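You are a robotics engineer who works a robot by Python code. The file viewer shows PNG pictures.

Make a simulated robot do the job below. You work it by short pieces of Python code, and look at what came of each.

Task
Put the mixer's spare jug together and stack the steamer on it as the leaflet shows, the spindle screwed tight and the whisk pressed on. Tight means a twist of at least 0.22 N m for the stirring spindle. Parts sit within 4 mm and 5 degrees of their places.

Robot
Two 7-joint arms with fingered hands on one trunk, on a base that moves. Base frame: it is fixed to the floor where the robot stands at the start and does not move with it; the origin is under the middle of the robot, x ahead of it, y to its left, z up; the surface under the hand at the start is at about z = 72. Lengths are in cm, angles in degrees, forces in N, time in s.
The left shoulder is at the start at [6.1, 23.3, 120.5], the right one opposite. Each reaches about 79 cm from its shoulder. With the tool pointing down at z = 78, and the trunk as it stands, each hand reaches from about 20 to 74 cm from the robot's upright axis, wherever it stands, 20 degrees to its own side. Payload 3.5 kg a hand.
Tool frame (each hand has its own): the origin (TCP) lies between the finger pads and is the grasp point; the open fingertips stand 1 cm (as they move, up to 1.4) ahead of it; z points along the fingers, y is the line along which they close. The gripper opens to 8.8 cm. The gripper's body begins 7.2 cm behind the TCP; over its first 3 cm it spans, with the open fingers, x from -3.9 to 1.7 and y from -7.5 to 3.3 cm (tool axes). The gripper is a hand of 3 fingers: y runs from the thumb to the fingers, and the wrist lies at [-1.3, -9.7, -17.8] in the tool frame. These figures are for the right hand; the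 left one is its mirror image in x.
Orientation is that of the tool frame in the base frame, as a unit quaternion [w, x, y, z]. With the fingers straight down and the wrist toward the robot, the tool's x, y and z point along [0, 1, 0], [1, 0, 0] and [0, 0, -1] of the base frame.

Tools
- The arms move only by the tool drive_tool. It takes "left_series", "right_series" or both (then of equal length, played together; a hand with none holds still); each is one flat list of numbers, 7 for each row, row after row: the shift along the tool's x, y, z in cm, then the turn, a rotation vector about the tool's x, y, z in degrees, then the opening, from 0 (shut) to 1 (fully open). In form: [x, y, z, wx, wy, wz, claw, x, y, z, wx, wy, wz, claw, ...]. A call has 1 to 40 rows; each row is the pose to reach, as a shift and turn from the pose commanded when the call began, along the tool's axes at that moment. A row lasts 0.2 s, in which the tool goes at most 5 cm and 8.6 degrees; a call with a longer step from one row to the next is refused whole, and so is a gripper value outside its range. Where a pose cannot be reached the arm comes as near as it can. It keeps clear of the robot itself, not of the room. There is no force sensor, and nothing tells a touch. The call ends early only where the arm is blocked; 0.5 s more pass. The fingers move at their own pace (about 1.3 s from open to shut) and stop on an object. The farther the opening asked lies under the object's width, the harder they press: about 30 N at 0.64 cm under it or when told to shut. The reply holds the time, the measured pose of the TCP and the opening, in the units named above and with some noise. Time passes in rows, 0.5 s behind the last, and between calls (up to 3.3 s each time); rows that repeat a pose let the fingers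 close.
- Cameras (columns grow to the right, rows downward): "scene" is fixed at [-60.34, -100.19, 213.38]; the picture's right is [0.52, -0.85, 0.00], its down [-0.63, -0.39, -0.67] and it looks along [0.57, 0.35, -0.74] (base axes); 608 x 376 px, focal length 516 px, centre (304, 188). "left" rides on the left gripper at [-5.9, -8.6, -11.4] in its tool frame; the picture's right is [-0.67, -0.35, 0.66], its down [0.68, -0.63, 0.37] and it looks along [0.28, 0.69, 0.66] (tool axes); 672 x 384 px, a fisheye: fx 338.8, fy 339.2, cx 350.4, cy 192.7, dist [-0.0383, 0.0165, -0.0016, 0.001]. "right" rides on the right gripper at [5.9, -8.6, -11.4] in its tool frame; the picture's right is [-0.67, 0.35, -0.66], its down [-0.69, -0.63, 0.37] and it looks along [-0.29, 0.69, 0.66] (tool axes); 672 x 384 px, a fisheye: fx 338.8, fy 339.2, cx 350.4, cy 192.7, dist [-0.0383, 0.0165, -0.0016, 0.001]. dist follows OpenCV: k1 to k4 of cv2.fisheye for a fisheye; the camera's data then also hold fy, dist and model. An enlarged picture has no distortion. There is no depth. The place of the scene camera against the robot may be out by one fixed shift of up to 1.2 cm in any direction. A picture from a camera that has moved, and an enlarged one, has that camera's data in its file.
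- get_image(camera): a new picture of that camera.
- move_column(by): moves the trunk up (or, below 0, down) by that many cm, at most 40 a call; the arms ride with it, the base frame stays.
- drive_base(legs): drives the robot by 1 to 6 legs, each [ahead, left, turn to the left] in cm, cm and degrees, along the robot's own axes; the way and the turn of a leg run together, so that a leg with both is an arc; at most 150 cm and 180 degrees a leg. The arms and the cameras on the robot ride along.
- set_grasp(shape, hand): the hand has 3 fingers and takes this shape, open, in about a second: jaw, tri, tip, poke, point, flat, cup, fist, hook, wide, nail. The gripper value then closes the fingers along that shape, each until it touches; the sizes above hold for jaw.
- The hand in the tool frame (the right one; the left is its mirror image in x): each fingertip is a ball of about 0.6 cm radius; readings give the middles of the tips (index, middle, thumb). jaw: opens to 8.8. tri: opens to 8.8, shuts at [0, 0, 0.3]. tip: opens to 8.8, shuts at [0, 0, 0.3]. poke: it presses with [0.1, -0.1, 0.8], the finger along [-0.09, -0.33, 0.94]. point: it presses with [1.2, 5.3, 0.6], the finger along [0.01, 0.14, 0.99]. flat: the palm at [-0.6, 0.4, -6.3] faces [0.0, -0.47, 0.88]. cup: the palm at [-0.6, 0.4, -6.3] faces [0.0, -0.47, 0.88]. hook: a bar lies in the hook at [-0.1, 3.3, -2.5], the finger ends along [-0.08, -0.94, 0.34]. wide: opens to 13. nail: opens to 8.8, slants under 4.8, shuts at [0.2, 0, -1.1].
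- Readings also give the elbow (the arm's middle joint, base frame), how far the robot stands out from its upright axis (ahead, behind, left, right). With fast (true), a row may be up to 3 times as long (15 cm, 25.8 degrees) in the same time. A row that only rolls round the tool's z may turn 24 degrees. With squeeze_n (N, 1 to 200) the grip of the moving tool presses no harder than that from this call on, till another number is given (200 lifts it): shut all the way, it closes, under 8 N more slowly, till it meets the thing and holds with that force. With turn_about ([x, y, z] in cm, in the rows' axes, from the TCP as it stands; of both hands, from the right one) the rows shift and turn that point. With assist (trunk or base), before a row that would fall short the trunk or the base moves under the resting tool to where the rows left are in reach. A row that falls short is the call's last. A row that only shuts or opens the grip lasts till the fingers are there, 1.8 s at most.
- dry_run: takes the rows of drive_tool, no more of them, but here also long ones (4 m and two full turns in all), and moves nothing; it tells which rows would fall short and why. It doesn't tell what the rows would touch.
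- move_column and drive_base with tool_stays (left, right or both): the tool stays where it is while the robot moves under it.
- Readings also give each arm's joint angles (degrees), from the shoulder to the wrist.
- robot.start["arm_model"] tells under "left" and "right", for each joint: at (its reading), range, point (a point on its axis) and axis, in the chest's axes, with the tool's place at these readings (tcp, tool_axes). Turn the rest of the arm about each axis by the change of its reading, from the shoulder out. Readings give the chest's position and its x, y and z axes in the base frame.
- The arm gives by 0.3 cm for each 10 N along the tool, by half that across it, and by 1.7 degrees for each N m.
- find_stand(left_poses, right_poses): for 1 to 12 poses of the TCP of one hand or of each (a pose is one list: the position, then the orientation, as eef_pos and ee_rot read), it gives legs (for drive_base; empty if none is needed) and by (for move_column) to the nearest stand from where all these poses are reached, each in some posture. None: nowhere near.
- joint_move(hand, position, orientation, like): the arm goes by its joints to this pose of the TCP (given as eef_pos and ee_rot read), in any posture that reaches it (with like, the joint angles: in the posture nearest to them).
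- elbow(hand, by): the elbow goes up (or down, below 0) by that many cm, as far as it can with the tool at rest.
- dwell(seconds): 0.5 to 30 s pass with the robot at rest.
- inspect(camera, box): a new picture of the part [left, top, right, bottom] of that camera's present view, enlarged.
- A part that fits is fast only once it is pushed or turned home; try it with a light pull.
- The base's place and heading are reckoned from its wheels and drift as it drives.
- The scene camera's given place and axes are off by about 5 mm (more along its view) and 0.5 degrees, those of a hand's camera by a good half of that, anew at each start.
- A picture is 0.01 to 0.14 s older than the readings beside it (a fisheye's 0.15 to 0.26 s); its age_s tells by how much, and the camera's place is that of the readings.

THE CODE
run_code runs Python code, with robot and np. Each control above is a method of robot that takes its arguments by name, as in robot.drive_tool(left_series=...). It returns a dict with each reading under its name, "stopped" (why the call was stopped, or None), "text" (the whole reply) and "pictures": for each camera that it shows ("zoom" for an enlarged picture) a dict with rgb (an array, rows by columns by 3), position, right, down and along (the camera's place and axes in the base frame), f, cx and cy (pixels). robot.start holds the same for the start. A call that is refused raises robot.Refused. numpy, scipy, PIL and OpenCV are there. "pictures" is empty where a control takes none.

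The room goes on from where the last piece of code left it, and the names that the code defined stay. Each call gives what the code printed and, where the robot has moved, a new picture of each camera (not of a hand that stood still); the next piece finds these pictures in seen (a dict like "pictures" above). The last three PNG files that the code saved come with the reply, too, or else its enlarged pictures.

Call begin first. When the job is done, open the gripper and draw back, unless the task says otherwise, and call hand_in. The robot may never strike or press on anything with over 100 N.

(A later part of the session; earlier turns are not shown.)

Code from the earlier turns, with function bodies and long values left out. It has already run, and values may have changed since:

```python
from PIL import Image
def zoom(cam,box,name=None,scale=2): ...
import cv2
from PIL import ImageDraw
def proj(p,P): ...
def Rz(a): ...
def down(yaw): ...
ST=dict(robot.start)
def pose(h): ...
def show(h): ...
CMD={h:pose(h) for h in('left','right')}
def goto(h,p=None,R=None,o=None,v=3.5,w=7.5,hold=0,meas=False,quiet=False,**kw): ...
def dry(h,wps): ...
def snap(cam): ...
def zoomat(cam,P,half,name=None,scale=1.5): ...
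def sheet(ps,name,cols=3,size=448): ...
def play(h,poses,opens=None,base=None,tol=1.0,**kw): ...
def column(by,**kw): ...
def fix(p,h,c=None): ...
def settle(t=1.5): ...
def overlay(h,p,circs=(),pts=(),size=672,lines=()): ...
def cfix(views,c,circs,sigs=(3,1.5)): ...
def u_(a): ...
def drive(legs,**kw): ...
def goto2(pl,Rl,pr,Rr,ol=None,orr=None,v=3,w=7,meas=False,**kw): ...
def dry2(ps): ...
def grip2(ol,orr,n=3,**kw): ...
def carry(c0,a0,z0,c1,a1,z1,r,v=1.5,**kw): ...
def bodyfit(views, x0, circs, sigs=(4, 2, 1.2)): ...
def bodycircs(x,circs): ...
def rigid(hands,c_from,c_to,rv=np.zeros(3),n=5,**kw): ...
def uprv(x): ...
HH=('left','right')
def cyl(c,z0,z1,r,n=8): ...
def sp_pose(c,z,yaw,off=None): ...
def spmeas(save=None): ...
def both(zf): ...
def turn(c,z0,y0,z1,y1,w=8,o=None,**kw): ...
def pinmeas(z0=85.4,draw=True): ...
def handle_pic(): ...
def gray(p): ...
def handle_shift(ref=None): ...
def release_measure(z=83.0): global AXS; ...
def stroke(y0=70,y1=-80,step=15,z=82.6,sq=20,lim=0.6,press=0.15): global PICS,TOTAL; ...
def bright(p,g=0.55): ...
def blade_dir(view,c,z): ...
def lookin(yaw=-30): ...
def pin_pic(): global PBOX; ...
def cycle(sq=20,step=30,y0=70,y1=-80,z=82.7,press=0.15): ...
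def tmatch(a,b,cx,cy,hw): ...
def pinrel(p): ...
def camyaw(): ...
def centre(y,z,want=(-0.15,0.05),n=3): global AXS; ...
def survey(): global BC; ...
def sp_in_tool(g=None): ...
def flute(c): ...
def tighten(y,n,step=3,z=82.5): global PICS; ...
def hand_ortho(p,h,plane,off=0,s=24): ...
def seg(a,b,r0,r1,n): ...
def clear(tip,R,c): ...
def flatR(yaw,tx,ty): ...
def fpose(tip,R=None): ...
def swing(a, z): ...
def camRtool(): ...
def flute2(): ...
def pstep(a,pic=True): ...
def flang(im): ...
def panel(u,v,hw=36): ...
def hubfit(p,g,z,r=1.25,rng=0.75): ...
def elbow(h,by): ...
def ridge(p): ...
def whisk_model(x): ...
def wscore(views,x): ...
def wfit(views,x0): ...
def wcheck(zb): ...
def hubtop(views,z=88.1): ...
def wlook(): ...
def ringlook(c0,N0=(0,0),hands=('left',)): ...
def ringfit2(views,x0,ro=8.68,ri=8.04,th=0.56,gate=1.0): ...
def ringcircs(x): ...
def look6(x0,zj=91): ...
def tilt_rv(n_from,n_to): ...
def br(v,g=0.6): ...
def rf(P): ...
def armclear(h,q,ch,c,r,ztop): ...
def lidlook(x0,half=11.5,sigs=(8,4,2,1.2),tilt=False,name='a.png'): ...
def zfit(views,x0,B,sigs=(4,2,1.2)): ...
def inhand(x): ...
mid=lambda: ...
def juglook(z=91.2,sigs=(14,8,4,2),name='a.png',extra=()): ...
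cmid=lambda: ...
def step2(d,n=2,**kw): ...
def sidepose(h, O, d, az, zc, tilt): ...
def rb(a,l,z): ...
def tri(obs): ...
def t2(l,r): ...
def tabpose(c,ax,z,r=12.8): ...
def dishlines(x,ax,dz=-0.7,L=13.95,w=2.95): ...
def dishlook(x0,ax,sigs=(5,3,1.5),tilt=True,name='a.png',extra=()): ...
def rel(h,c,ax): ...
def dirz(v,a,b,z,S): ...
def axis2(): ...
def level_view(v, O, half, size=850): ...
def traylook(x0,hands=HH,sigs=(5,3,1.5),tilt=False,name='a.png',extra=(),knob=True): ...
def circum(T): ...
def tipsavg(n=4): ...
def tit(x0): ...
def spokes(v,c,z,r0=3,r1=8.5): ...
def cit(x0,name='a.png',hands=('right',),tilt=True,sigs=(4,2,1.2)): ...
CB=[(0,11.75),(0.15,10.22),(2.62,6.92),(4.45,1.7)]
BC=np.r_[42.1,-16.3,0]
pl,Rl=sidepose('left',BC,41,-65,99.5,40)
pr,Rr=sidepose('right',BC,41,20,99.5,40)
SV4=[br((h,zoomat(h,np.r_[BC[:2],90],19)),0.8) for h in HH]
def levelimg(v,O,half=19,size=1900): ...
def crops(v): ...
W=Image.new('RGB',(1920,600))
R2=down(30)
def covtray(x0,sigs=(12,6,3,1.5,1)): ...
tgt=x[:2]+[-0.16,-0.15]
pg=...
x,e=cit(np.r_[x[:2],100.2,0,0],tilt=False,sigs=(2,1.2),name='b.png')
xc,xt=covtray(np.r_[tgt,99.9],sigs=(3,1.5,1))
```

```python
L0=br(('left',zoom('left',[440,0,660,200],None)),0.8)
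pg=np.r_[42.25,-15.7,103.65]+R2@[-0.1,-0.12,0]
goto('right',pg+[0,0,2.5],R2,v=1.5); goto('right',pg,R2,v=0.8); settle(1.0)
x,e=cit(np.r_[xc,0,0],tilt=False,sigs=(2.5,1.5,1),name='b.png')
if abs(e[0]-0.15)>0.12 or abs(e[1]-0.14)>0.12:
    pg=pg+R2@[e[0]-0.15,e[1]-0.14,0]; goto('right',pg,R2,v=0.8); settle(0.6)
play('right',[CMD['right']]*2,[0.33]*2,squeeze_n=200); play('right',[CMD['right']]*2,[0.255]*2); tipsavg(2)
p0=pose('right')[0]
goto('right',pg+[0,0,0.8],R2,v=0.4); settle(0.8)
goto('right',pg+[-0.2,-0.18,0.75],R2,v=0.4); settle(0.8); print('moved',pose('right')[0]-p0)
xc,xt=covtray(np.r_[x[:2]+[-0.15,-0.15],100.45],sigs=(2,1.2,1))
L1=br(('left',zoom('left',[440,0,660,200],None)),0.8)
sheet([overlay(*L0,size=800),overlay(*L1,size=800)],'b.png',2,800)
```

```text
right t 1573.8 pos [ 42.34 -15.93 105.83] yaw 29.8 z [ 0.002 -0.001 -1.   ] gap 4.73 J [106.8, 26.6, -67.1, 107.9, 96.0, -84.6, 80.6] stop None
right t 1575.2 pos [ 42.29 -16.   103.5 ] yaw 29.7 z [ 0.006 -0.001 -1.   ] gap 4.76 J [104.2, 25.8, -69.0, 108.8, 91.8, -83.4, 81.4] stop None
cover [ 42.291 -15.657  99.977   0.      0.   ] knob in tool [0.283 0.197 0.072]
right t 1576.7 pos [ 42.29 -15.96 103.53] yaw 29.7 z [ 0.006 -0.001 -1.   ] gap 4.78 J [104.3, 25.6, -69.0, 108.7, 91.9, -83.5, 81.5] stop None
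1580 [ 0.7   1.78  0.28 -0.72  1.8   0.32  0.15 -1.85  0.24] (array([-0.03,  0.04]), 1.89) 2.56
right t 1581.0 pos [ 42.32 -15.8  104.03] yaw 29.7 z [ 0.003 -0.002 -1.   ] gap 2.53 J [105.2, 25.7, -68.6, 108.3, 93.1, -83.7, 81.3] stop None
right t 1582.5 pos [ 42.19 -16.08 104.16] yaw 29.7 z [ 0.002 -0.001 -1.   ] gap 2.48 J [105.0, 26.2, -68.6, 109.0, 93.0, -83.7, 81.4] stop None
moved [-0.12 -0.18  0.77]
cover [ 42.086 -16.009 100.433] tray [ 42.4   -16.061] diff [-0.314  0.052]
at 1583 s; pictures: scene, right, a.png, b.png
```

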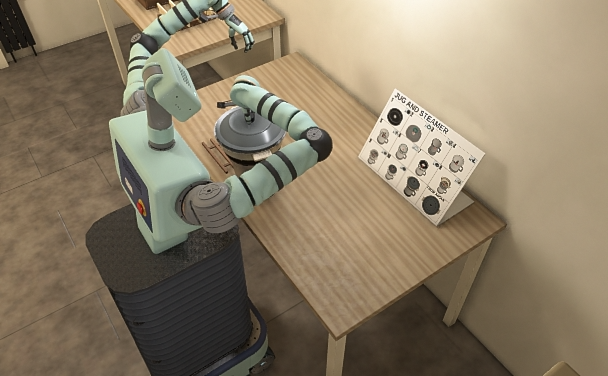

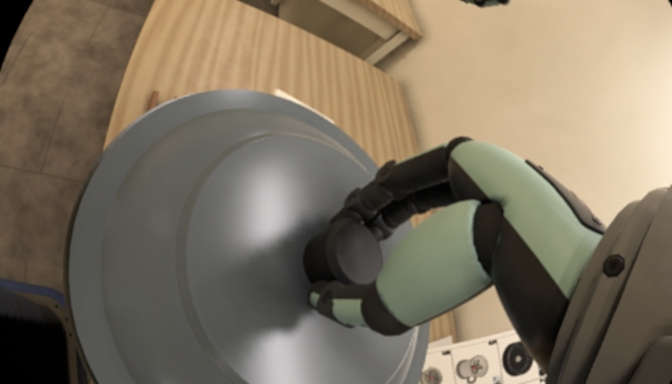

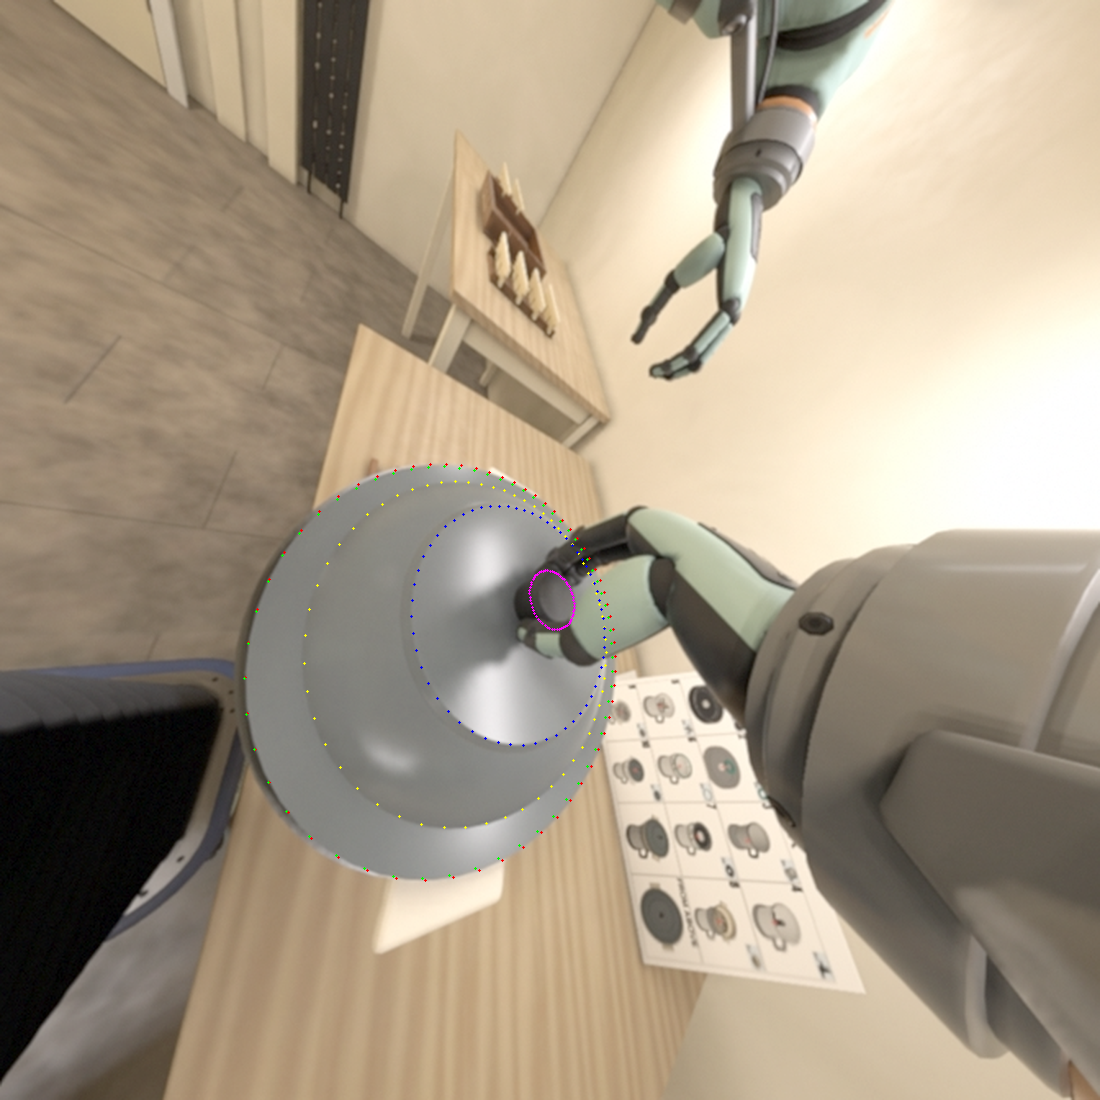

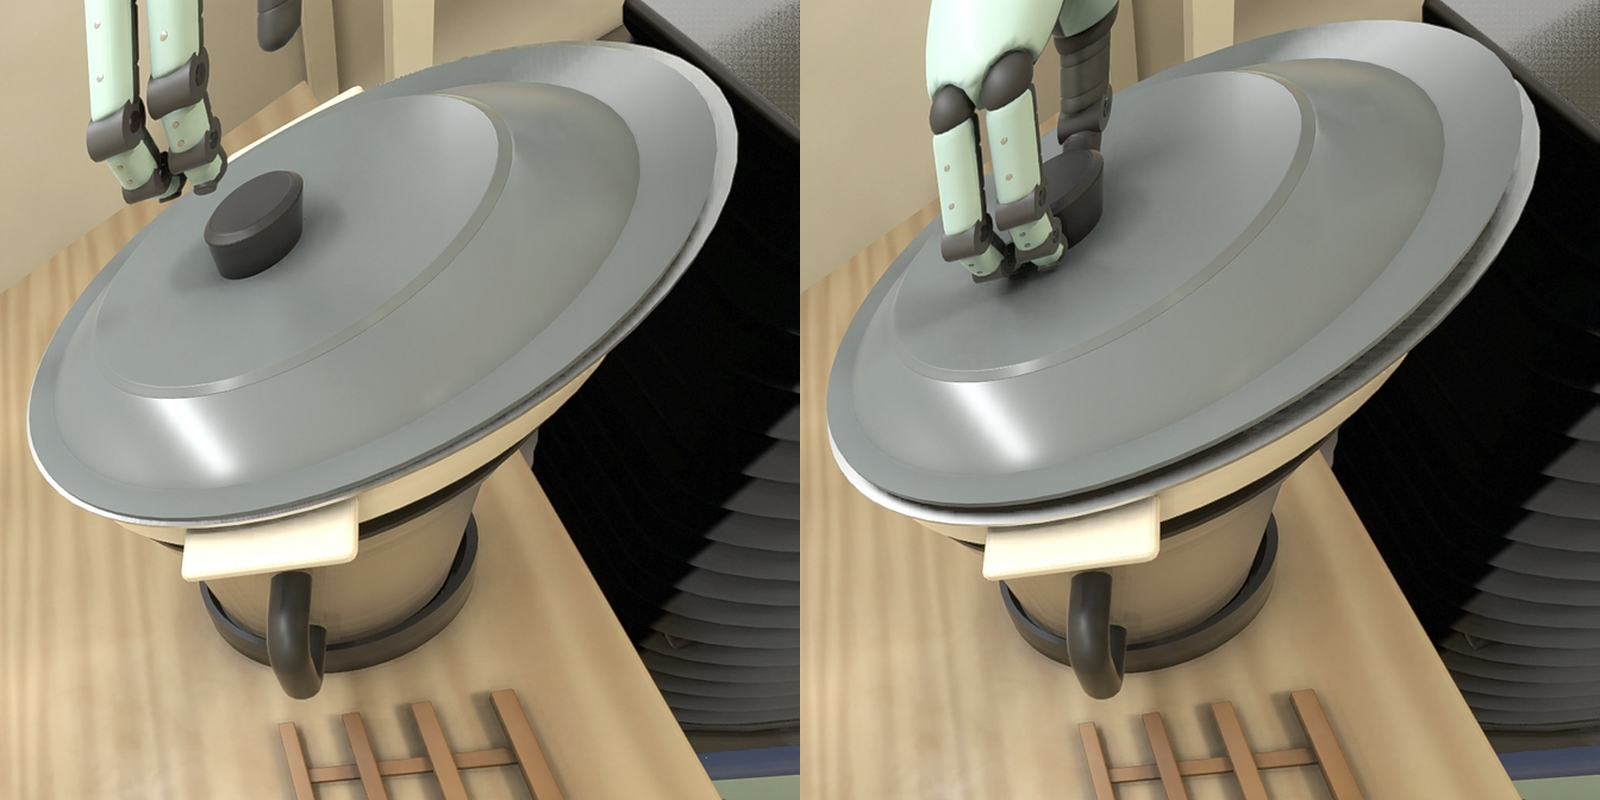

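```python
goto('right',CMD['right'][0]+[0.02,0.04,-0.85],R2,v=0.4); settle(0.5)
play('right',[CMD['right']]*2,[0.55]*2); settle(0.6)
goto('right',np.r_[42.15,-15.8,109],R2,v=1.5); settle(1.5)
xc,xt=covtray(np.r_[42.15,-15.85,99.9],sigs=(4,2,1.2,1))
v=br(('right',zoomat('right',xc+[0,0,1],14)),0.7)
print(cfix([v],xc[:2],[(99.6,12.15)],sigs=(1.0,0.8)))
L1=br(('left',zoom('left',[440,0,660,200],None)),0.8)
sheet([overlay(*L0,size=800),overlay(*L1,size=800)],'b.png',2,800)
```

```text
right t 1584.4 pos [ 42.24 -16.09 103.49] yaw 29.7 z [ 0.005  0.001 -1.   ] gap 2.51 J [104.2, 26.0, -69.0, 109.1, 91.7, -83.2, 81.5] stop None
right t 1589.1 pos [ 42.35 -16.07 108.73] yaw 29.7 z [ 0.004 -0.    -1.   ] gap 4.66 J [109.1, 27.0, -64.8, 106.1, 100.4, -86.5, 79.5] stop None
cover [ 42.387 -15.704  99.947] tray [ 42.338 -15.721] diff [0.05  0.017]
[ 42.337 -15.725]
at 1591 s; pictures: scene, right, a.png, b.png
```

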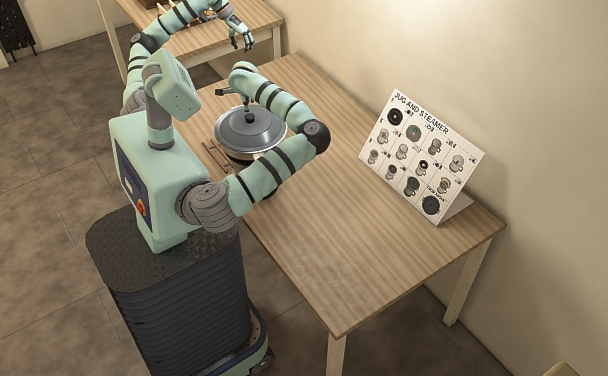

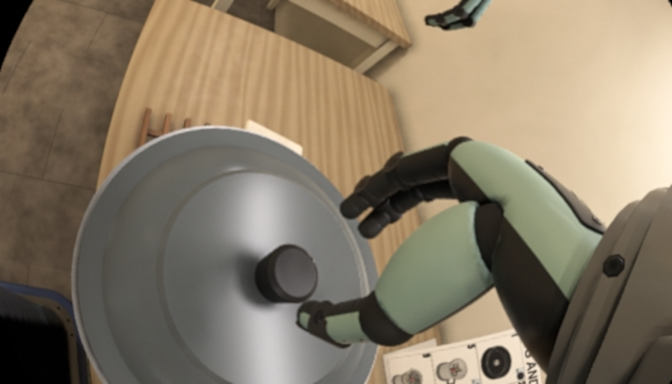

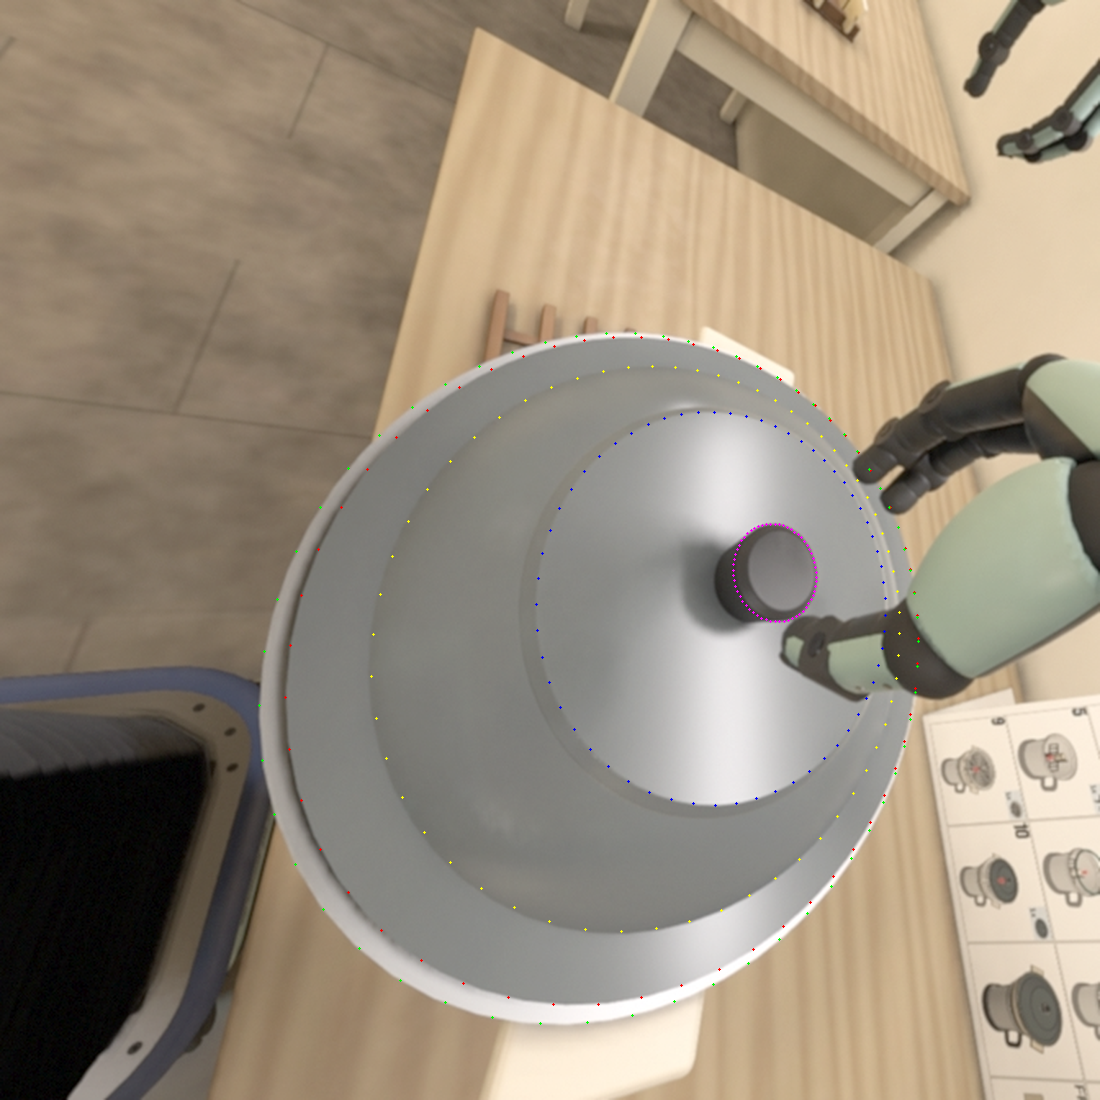

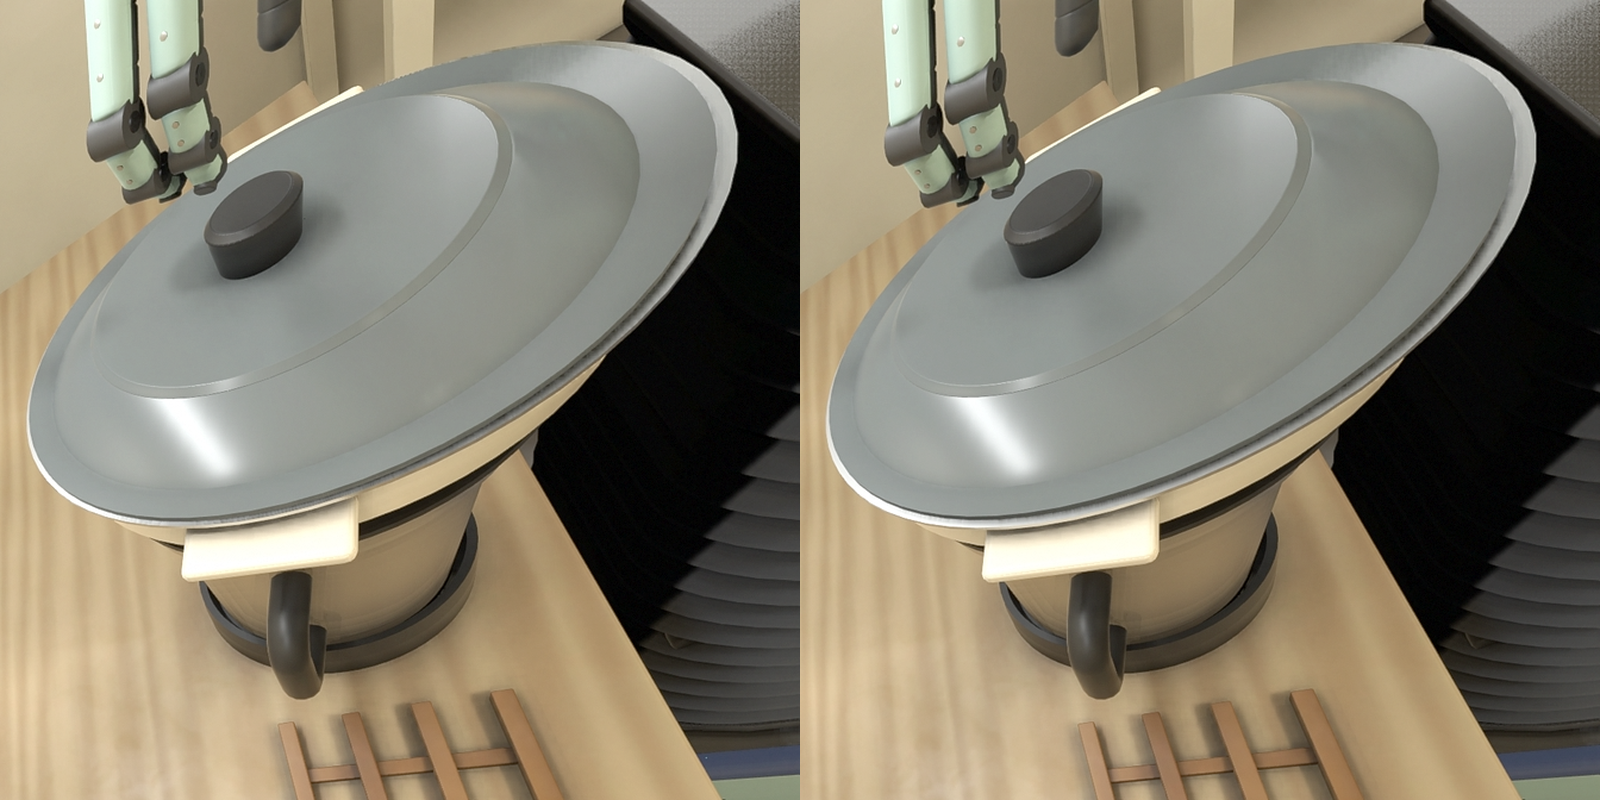

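```python
def sidecheck():
    global SV5,pl,Rl,pr,Rr
    goto('right',CMD['right'][0]*[1,1,0]+[0,0,113],None,v=2,quiet=True)
    goto('right',rb(46,-16,114),5,quiet=True)
    column(8)
    drive([[-31.5,0,0],[0,14,0]])
    pl,Rl=sidepose('left',BC,41,-65,99.5,40); pr,Rr=sidepose('right',BC,41,20,99.5,40)
    goto2(pl+[0,0,14],Rl,pr+[0,0,14],Rr,meas=True); goto2(pl,Rl,pr,Rr); settle(1.5)
    SV5=[br((h,zoomat(h,np.r_[BC[:2],90],19)),0.8) for h in HH]
    W=Image.new('RGB',(1920,600))
    for i,v_ in enumerate(SV5): W.paste(crops(v_),(0,300*i))
    W.save('b.png')
    sheet([level_view(v_,np.r_[BC[:2],87],19,950) for v_ in SV5],'a.png',2,950)
BC=np.r_[42.25,-15.85,0]
sidecheck()
```

```text
chest [0.95, -14.02, 122.13] [0.9186, -0.3888, -0.0703] L [63.36, 2.84, 120.09] R [37.44, -47.07, 121.76]
robot [-21.28, 10.23, -22.7] L [40.53, 28.02, 119.87] R [14.9, -21.84, 121.82] [54.5, 26.5, 56.8, 51.8]
left t 1602.2 pos [ 37.33  12.31 110.54] yaw -57.0 z [ 0.353 -0.535 -0.768] gap 2.7 J [24.5, 65.6, -13.2, 114.4, 77.0, -33.3, 12.3] stop None
right t 1602.2 pos [ 18.33 -32.94 110.28] yaw 11.9 z [ 0.629  0.134 -0.766] gap 4.66 J [39.5, 83.5, -40.6, 114.7, 55.3, -10.6, 35.6] stop None
left t 1604.0 pos [37.38 12.48 96.53] yaw -57.0 z [ 0.351 -0.537 -0.767] gap 2.7 J [17.6, 58.1, -24.9, 103.5, 82.0, -14.3, -17.5] stop None
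right t 1604.0 pos [ 18.31 -32.84  96.02] yaw 12.0 z [ 0.629  0.134 -0.766] gap 4.66 J [25.9, 67.1, -40.8, 103.1, 40.2, -0.9, 25.9] stop None
left azimuth of camera 115.6 dist 41.0 z 99.9
right azimuth of camera -160.6 dist 41.3 z 99.4
at 1606 s; pictures: scene, right, left, b.png, a.png
```

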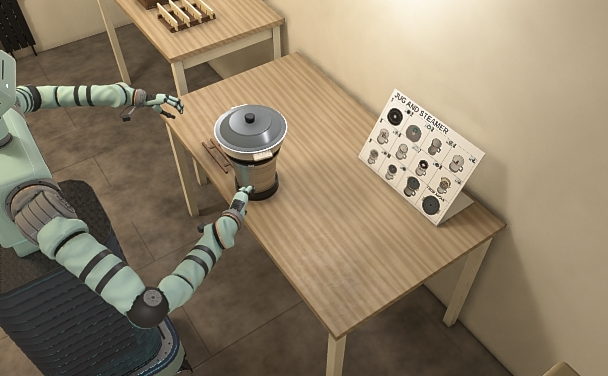

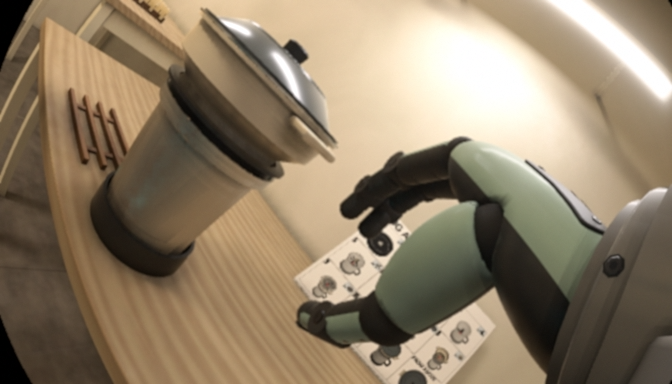

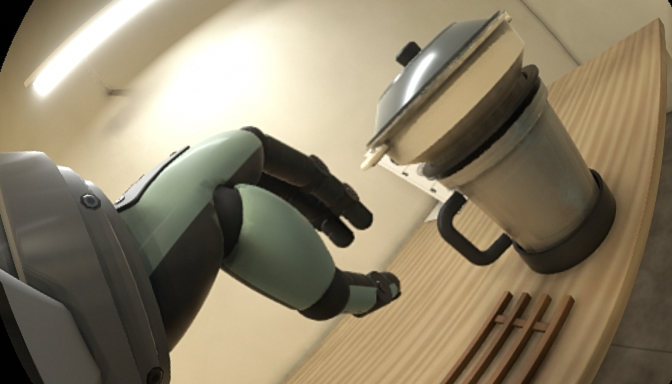

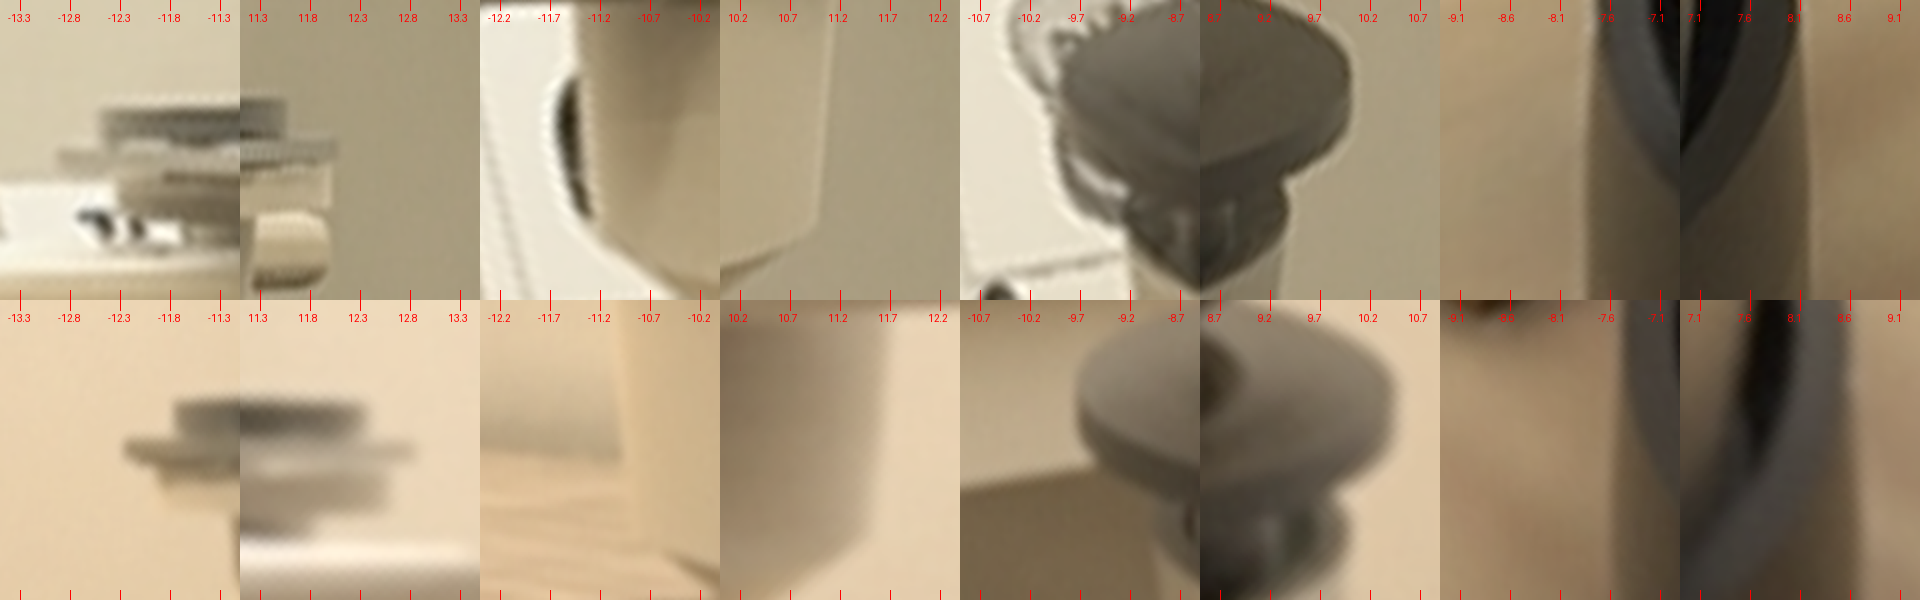

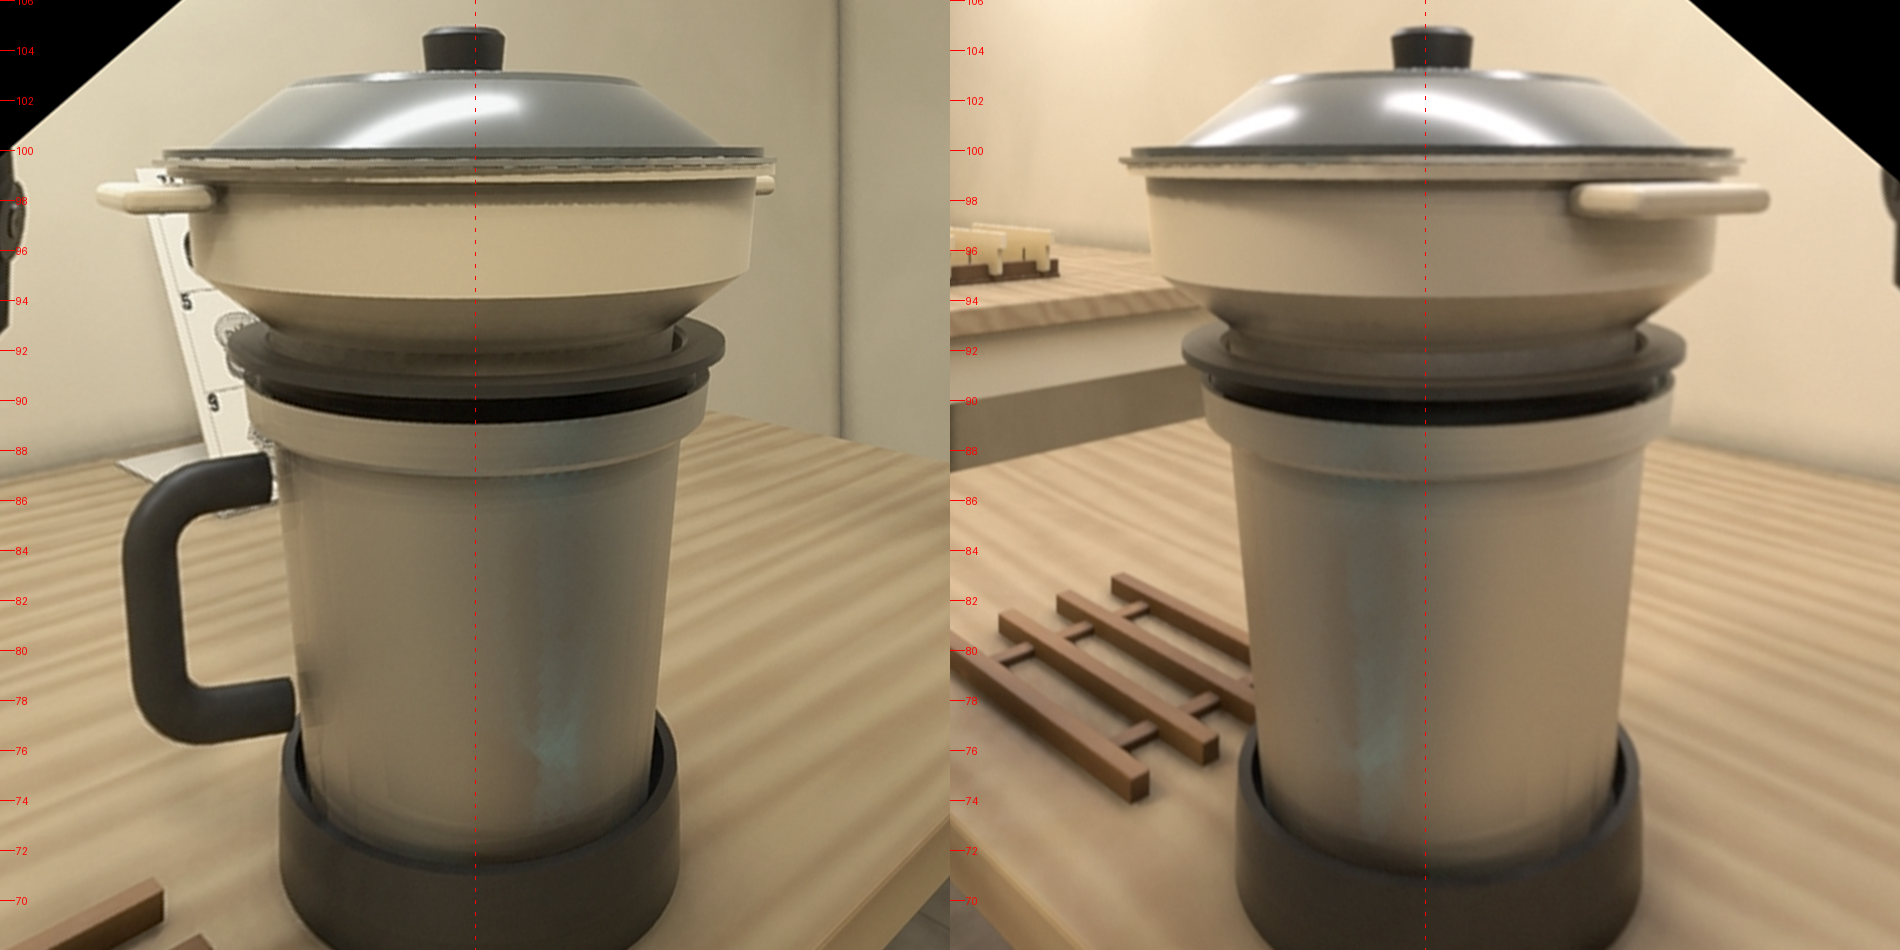

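```python
goto('right',pr+[0,0,18],Rr); goto('right',rb(50,-16,114),5)
drive([[7,6,0]],tool_stays='left')
x0,y0,t0=ST['robot x, y, heading']; print(rf(BC)); show('left')
R2=down(10)
dry('right',[(np.r_[BC[:2],112],R2),(np.r_[BC[:2],103.5],R2)])
```

```text
right t 1607.5 pos [ 18.28 -33.08 114.24] yaw 12.0 z [ 0.629  0.134 -0.766] gap 4.66 J [49.0, 89.1, -46.7, 115.8, 62.7, -10.3, 35.0] stop None
right t 1609.6 pos [ 18.48 -24.06 113.97] yaw 5.1 z [ 0.003 -0.003 -1.   ] gap 4.66 J [85.1, 71.0, -63.0, 112.4, 101.5, -76.4, 58.6] stop None
robot [-12.86, 13.12, -22.7] L [36.89, 12.51, 96.54] R [26.91, -21.29, 113.98] [55.7, 25.7, 51.4, 51.8]
[62.  -5.5]
left t 1612.1 pos [36.89 12.51 96.54] yaw -57.0 z [ 0.353 -0.536 -0.766] gap 2.7 J [3.8, 42.4, -13.8, 121.4, 54.1, -31.5, 4.1] stop None
every row is in reach
right fingertips at the last pose, as now bent (base frame): [[45.1, -14.7, 103.2], [45.3, -16.1, 103.2], [39.3, -16.4, 103.3]]
at 1612 s; pictures: scene, right, left
```

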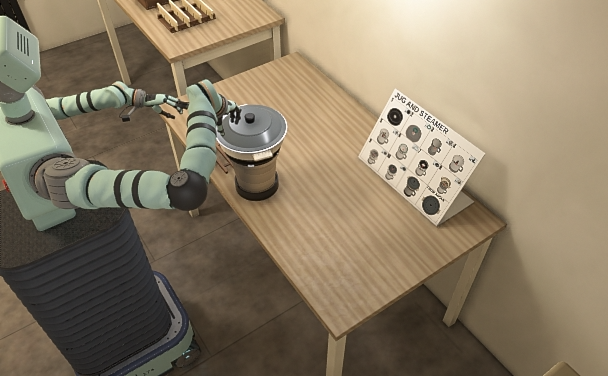

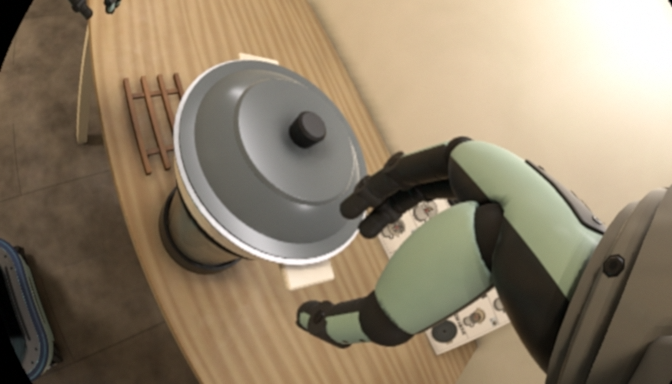

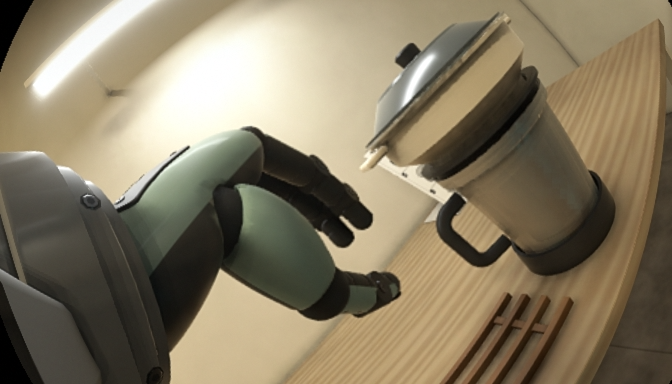

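```python
def rimzoom():
    o=np.array(snap('left')['position']); a=np.r_[BC[:2],0]-o*[1,1,0]; d=np.linalg.norm(a); a/=d; r=np.cross(a,[0,0,1])
    W=Image.new('RGB',(900,360))
    for i,s in enumerate((-1,1)):
        O=np.r_[BC[:2],99.7]+s*12.2*r
        v=('left',zoomat('left',O,3)); q=fix(v[1],'left')
        X,Z=np.meshgrid(np.linspace(-1.5,1.5,450),np.linspace(1.2,-1.2,360)); P=O+X.ravel()[:,None]*r+Z.ravel()[:,None]*np.array([0,0,1.])
        uv=proj(q,P).astype(np.float32).reshape(360,450,2)
        W.paste(Image.fromarray(cv2.remap(v[1]['rgb'],uv[...,0],uv[...,1],cv2.INTER_CUBIC)),(450*i,0))
    return W   # 150 px per cm
def stackims(L,name='a.png'):
    W=Image.new('RGB',(900*min(2,len(L)),360*((len(L)+1)//2)))
    for i,im in enumerate(L): W.paste(im,(900*(i%2),360*(i//2)))
    W.save(name)
goto('right',np.r_[BC[:2],112],R2,o=0.55); goto('right',np.r_[BC[:2],109],R2,v=2); settle(1.2)
xc,xt=covtray(np.r_[BC[:2],99.9])
Z0=rimzoom()
pg=np.r_[xc[:2],103.7]+R2@[-0.1,-0.12,0]
goto('right',pg+[0,0,2.5],R2,v=1.5); goto('right',pg,R2,v=0.8); settle(1.0)
x,e=cit(np.r_[xc,0,0],tilt=False,sigs=(2.5,1.5,1),name='b.png')
if abs(e[0]-0.2)>0.12 or abs(e[1]-0.2)>0.12:
    pg=pg+R2@[e[0]-0.2,e[1]-0.2,0]; goto('right',pg,R2,v=0.8); settle(0.6)
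play('right',[CMD['right']]*2,[0.33]*2,squeeze_n=200); play('right',[CMD['right']]*2,[0.255]*2); tipsavg(2)
goto('right',pg+[0,0,0.55],R2,v=0.4); settle(0.8)
Z1=rimzoom(); stackims([Z0,Z1])
```

```text
right t 1614.6 pos [ 42.41 -15.94 112.16] yaw 9.8 z [ 0.    -0.003 -1.   ] gap 4.66 J [90.3, 39.7, -64.7, 71.7, 99.3, -74.9, 41.0] stop None
right t 1615.4 pos [ 42.41 -15.97 109.07] yaw 9.8 z [-0.003 -0.003 -1.   ] gap 4.66 J [87.3, 39.1, -65.3, 72.4, 95.8, -71.9, 40.6] stop None
cover [ 42.802 -15.831  99.821] tray [ 42.749 -15.851] diff [0.053 0.02 ]
right t 1617.5 pos [ 42.77 -16.09 106.24] yaw 9.8 z [-0.001 -0.002 -1.   ] gap 4.66 J [84.7, 37.6, -65.9, 71.3, 92.8, -69.0, 39.5] stop None
right t 1619.1 pos [ 42.72 -15.99 103.54] yaw 9.8 z [ 0.    -0.003 -1.   ] gap 4.66 J [82.2, 37.0, -66.4, 71.2, 89.9, -66.4, 39.0] stop None
cover [ 42.714 -15.869  99.925   0.      0.   ] knob in tool [0.131 0.017 0.134]
right t 1620.6 pos [ 42.58 -16.22 103.77] yaw 9.7 z [-0.001 -0.002 -1.   ] gap 4.66 J [82.2, 37.4, -66.4, 71.8, 89.9, -66.5, 39.2] stop None
1625 [ 0.77  1.9   0.34 -0.81  1.74  0.3   0.13 -1.88  0.18] (array([0.16, 0.06]), 1.94) 2.53
right t 1625.9 pos [ 42.76 -16.11 104.13] yaw 9.8 z [-0.002  0.001 -1.   ] gap 2.46 J [82.7, 37.2, -66.2, 71.4, 90.4, -67.0, 39.2] stop None
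at 1627 s; pictures: scene, right, b.png, a.png
```

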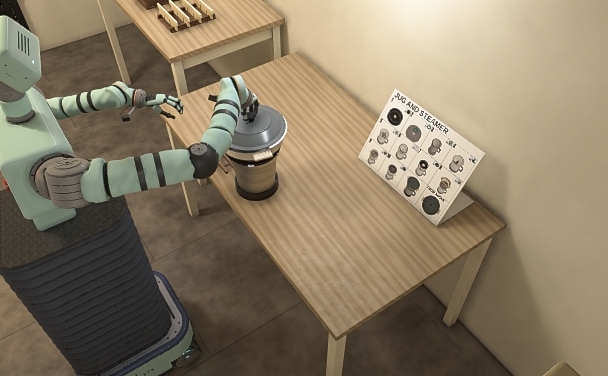

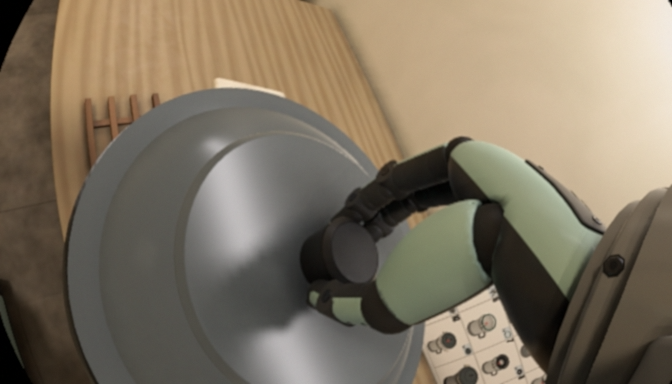

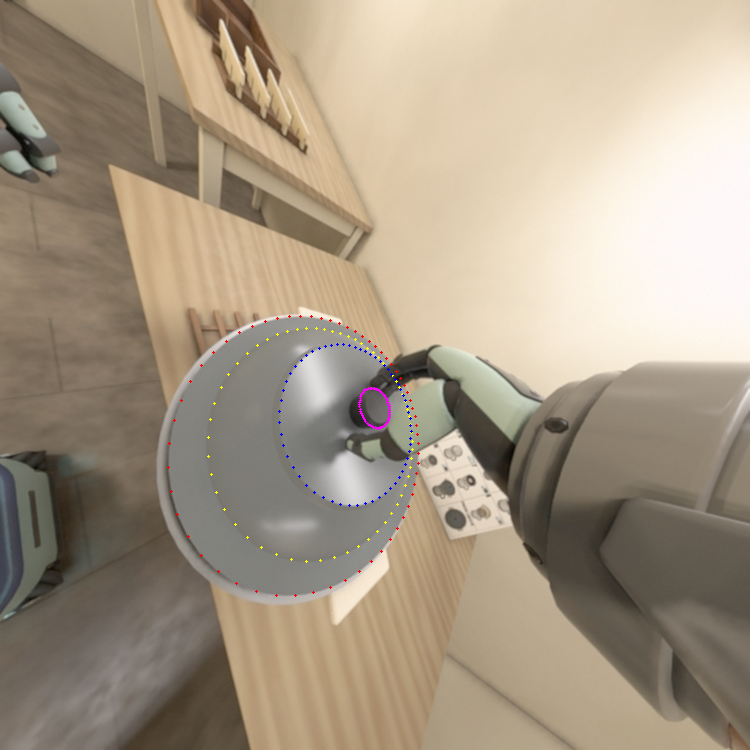

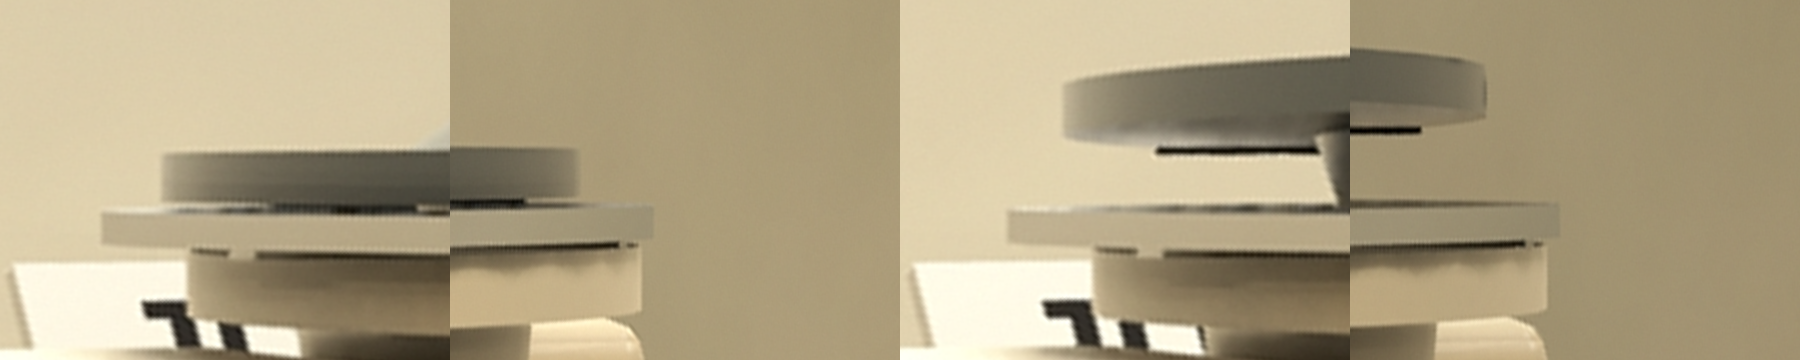

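```python
D=u_(226); pb=CMD['right'][0]+[0,0,-0.3]; Zs=[]
for s in(0.25,0.45):
    goto('right',pb+s*D,R2,v=0.3); settle(0.6); Zs.append(rimzoom())
stackims(Zs)
```

```text
right t 1627.5 pos [ 42.33 -16.14 103.98] yaw 9.7 z [-0.001 -0.002 -1.   ] gap 2.45 J [82.2, 37.8, -66.2, 72.2, 90.1, -66.7, 39.3] stop None
right t 1628.6 pos [ 42.27 -16.47 103.88] yaw 9.8 z [-0.001 -0.002 -1.   ] gap 2.45 J [82.0, 38.2, -66.2, 72.7, 90.1, -66.7, 39.3] stop None
at 1629 s; pictures: scene, right, a.png
```

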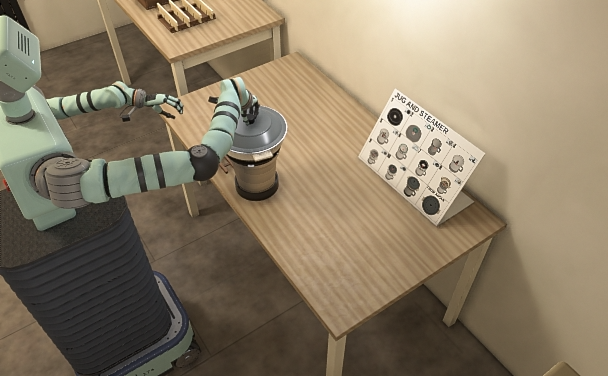

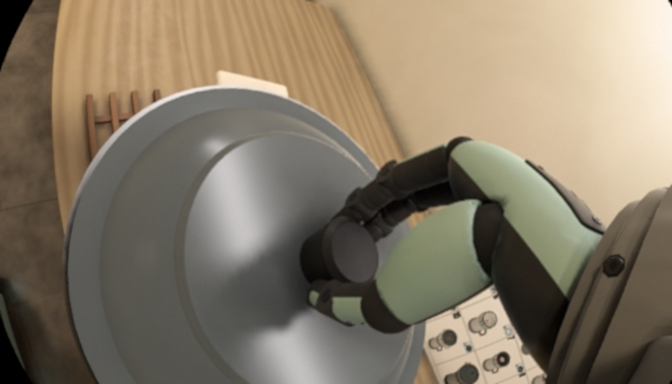

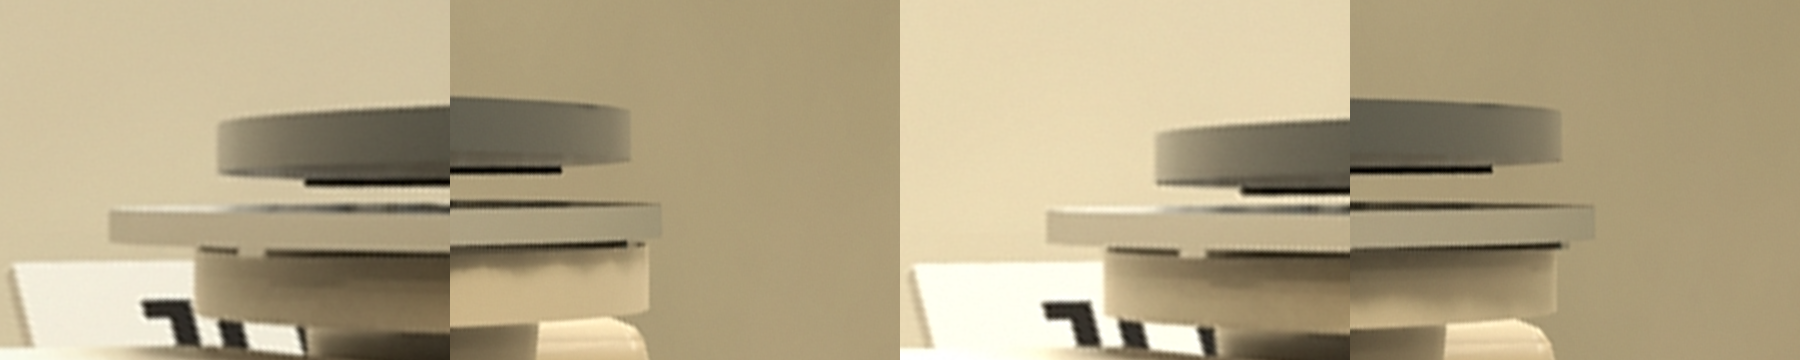

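```python
Zs=[]
for s in(0.6,0.33):
    goto('right',pb+s*D,R2,v=0.3); settle(0.6); Zs.append(rimzoom())
stackims(Zs)
```

```text
right t 1629.9 pos [ 42.13 -16.55 103.82] yaw 9.8 z [-0.001 -0.002 -1.   ] gap 2.45 J [81.9, 38.5, -66.2, 73.2, 90.1, -66.7, 39.4] stop None
right t 1630.9 pos [ 42.35 -16.41 103.88] yaw 9.7 z [-0.003 -0.003 -1.   ] gap 2.45 J [82.1, 38.0, -66.1, 72.4, 90.2, -66.8, 39.2] stop None
at 1632 s; pictures: scene, a.png
```

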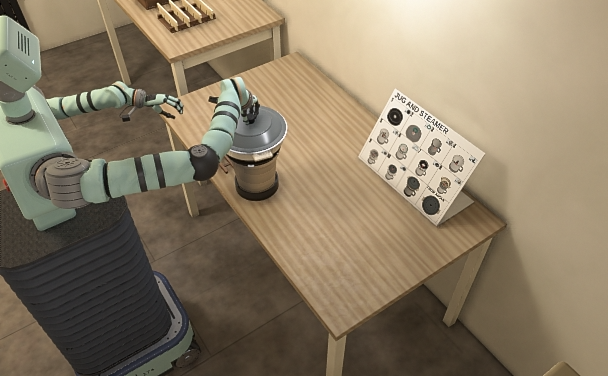

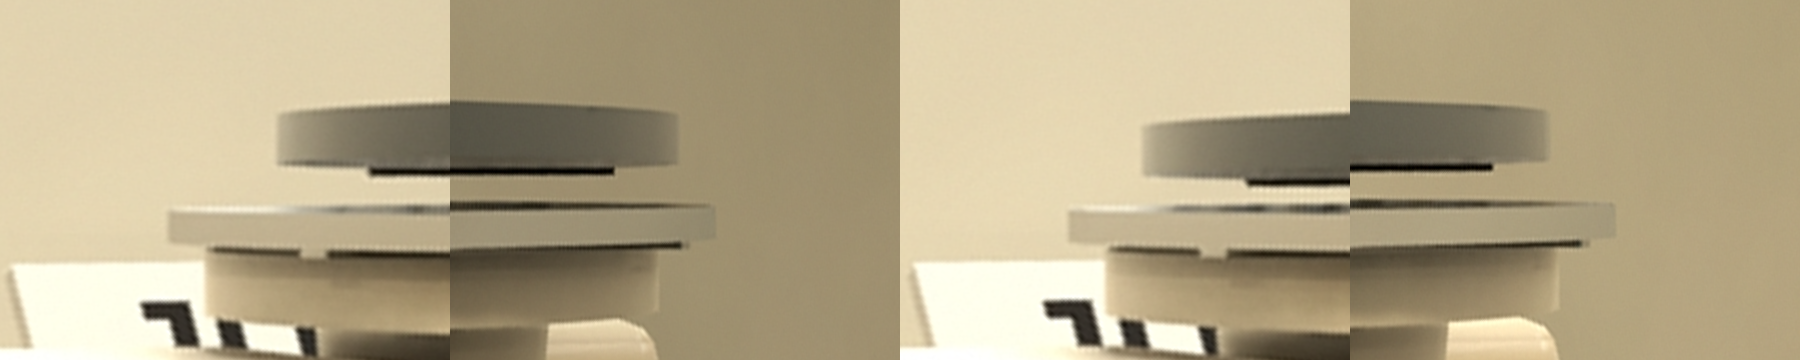

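```python
goto('right',CMD['right'][0]+[0,0,-0.32],R2,v=0.3); settle(0.6); Zs=[rimzoom()]
play('right',[CMD['right']]*2,[0.55]*2); settle(0.6)
goto('right',CMD['right'][0]+[0,0,8],R2,v=1.5); settle(0.8); Zs.append(rimzoom()); stackims(Zs,'c.png')
goto('right',rb(48,-22,113),5)
drive([[-7,-6,0]],tool_stays='left')
BC=np.r_[42.3,-16.0,0]
pl,Rl=sidepose('left',BC,41,-65,99.5,40); pr,Rr=sidepose('right',BC,41,20,99.5,40)
goto2(pl,Rl,pr+[0,0,14],Rr,meas=True); goto2(pl,Rl,pr,Rr); settle(1.5)
SV5=[br((h,zoomat(h,np.r_[BC[:2],90],19)),0.8) for h in HH]
W=Image.new('RGB',(1920,600))
for i,v_ in enumerate(SV5): W.paste(crops(v_),(0,300*i))
W.save('b.png')
sheet([level_view(v_,np.r_[BC[:2],87],19,950) for v_ in SV5],'a.png',2,950)
```

```text
right t 1632.4 pos [ 42.38 -16.44 103.64] yaw 9.7 z [-0.001 -0.004 -1.   ] gap 2.51 J [81.8, 37.9, -66.1, 72.3, 89.9, -66.4, 39.0] stop None
right t 1637.0 pos [ 42.21 -16.32 111.53] yaw 9.8 z [-0.001 -0.004 -1.   ] gap 4.87 J [88.9, 39.7, -63.5, 71.6, 98.4, -75.1, 40.3] stop None
right t 1640.7 pos [ 22.93 -25.95 112.9 ] yaw 5.1 z [-0.001 -0.004 -1.   ] gap 4.87 J [77.6, 81.2, -59.2, 116.3, 103.7, -71.8, 49.6] stop None
robot [-21.43, 10.53, -22.7] L [37.26, 12.66, 96.63] R [14.39, -28.49, 112.88] [56.6, 26.5, 56.4, 55.7]
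left t 1645.7 pos [37.61 12.7  96.24] yaw -57.1 z [ 0.351 -0.538 -0.767] gap 2.7 J [19.0, 59.9, -27.8, 102.9, 82.8, -11.6, -18.1] stop None
right t 1645.7 pos [ 18.62 -32.86 110.26] yaw 11.9 z [ 0.631  0.137 -0.764] gap 4.87 J [40.7, 83.5, -41.7, 114.1, 55.8, -10.2, 35.3] stop None
left t 1647.5 pos [37.61 12.71 96.24] yaw -57.1 z [ 0.351 -0.538 -0.767] gap 2.7 J [19.0, 59.9, -27.8, 102.9, 82.7, -11.6, -18.1] stop None
right t 1647.5 pos [ 18.68 -32.86  96.1 ] yaw 11.9 z [ 0.627  0.138 -0.767] gap 4.87 J [26.8, 67.0, -41.3, 102.7, 40.6, -0.9, 26.1] stop None
left azimuth of camera 115.2 dist 41.2 z 99.6
right azimuth of camera -160.7 dist 40.9 z 99.4
at 1649 s; pictures: scene, right, left, c.png, b.png, a.png
```

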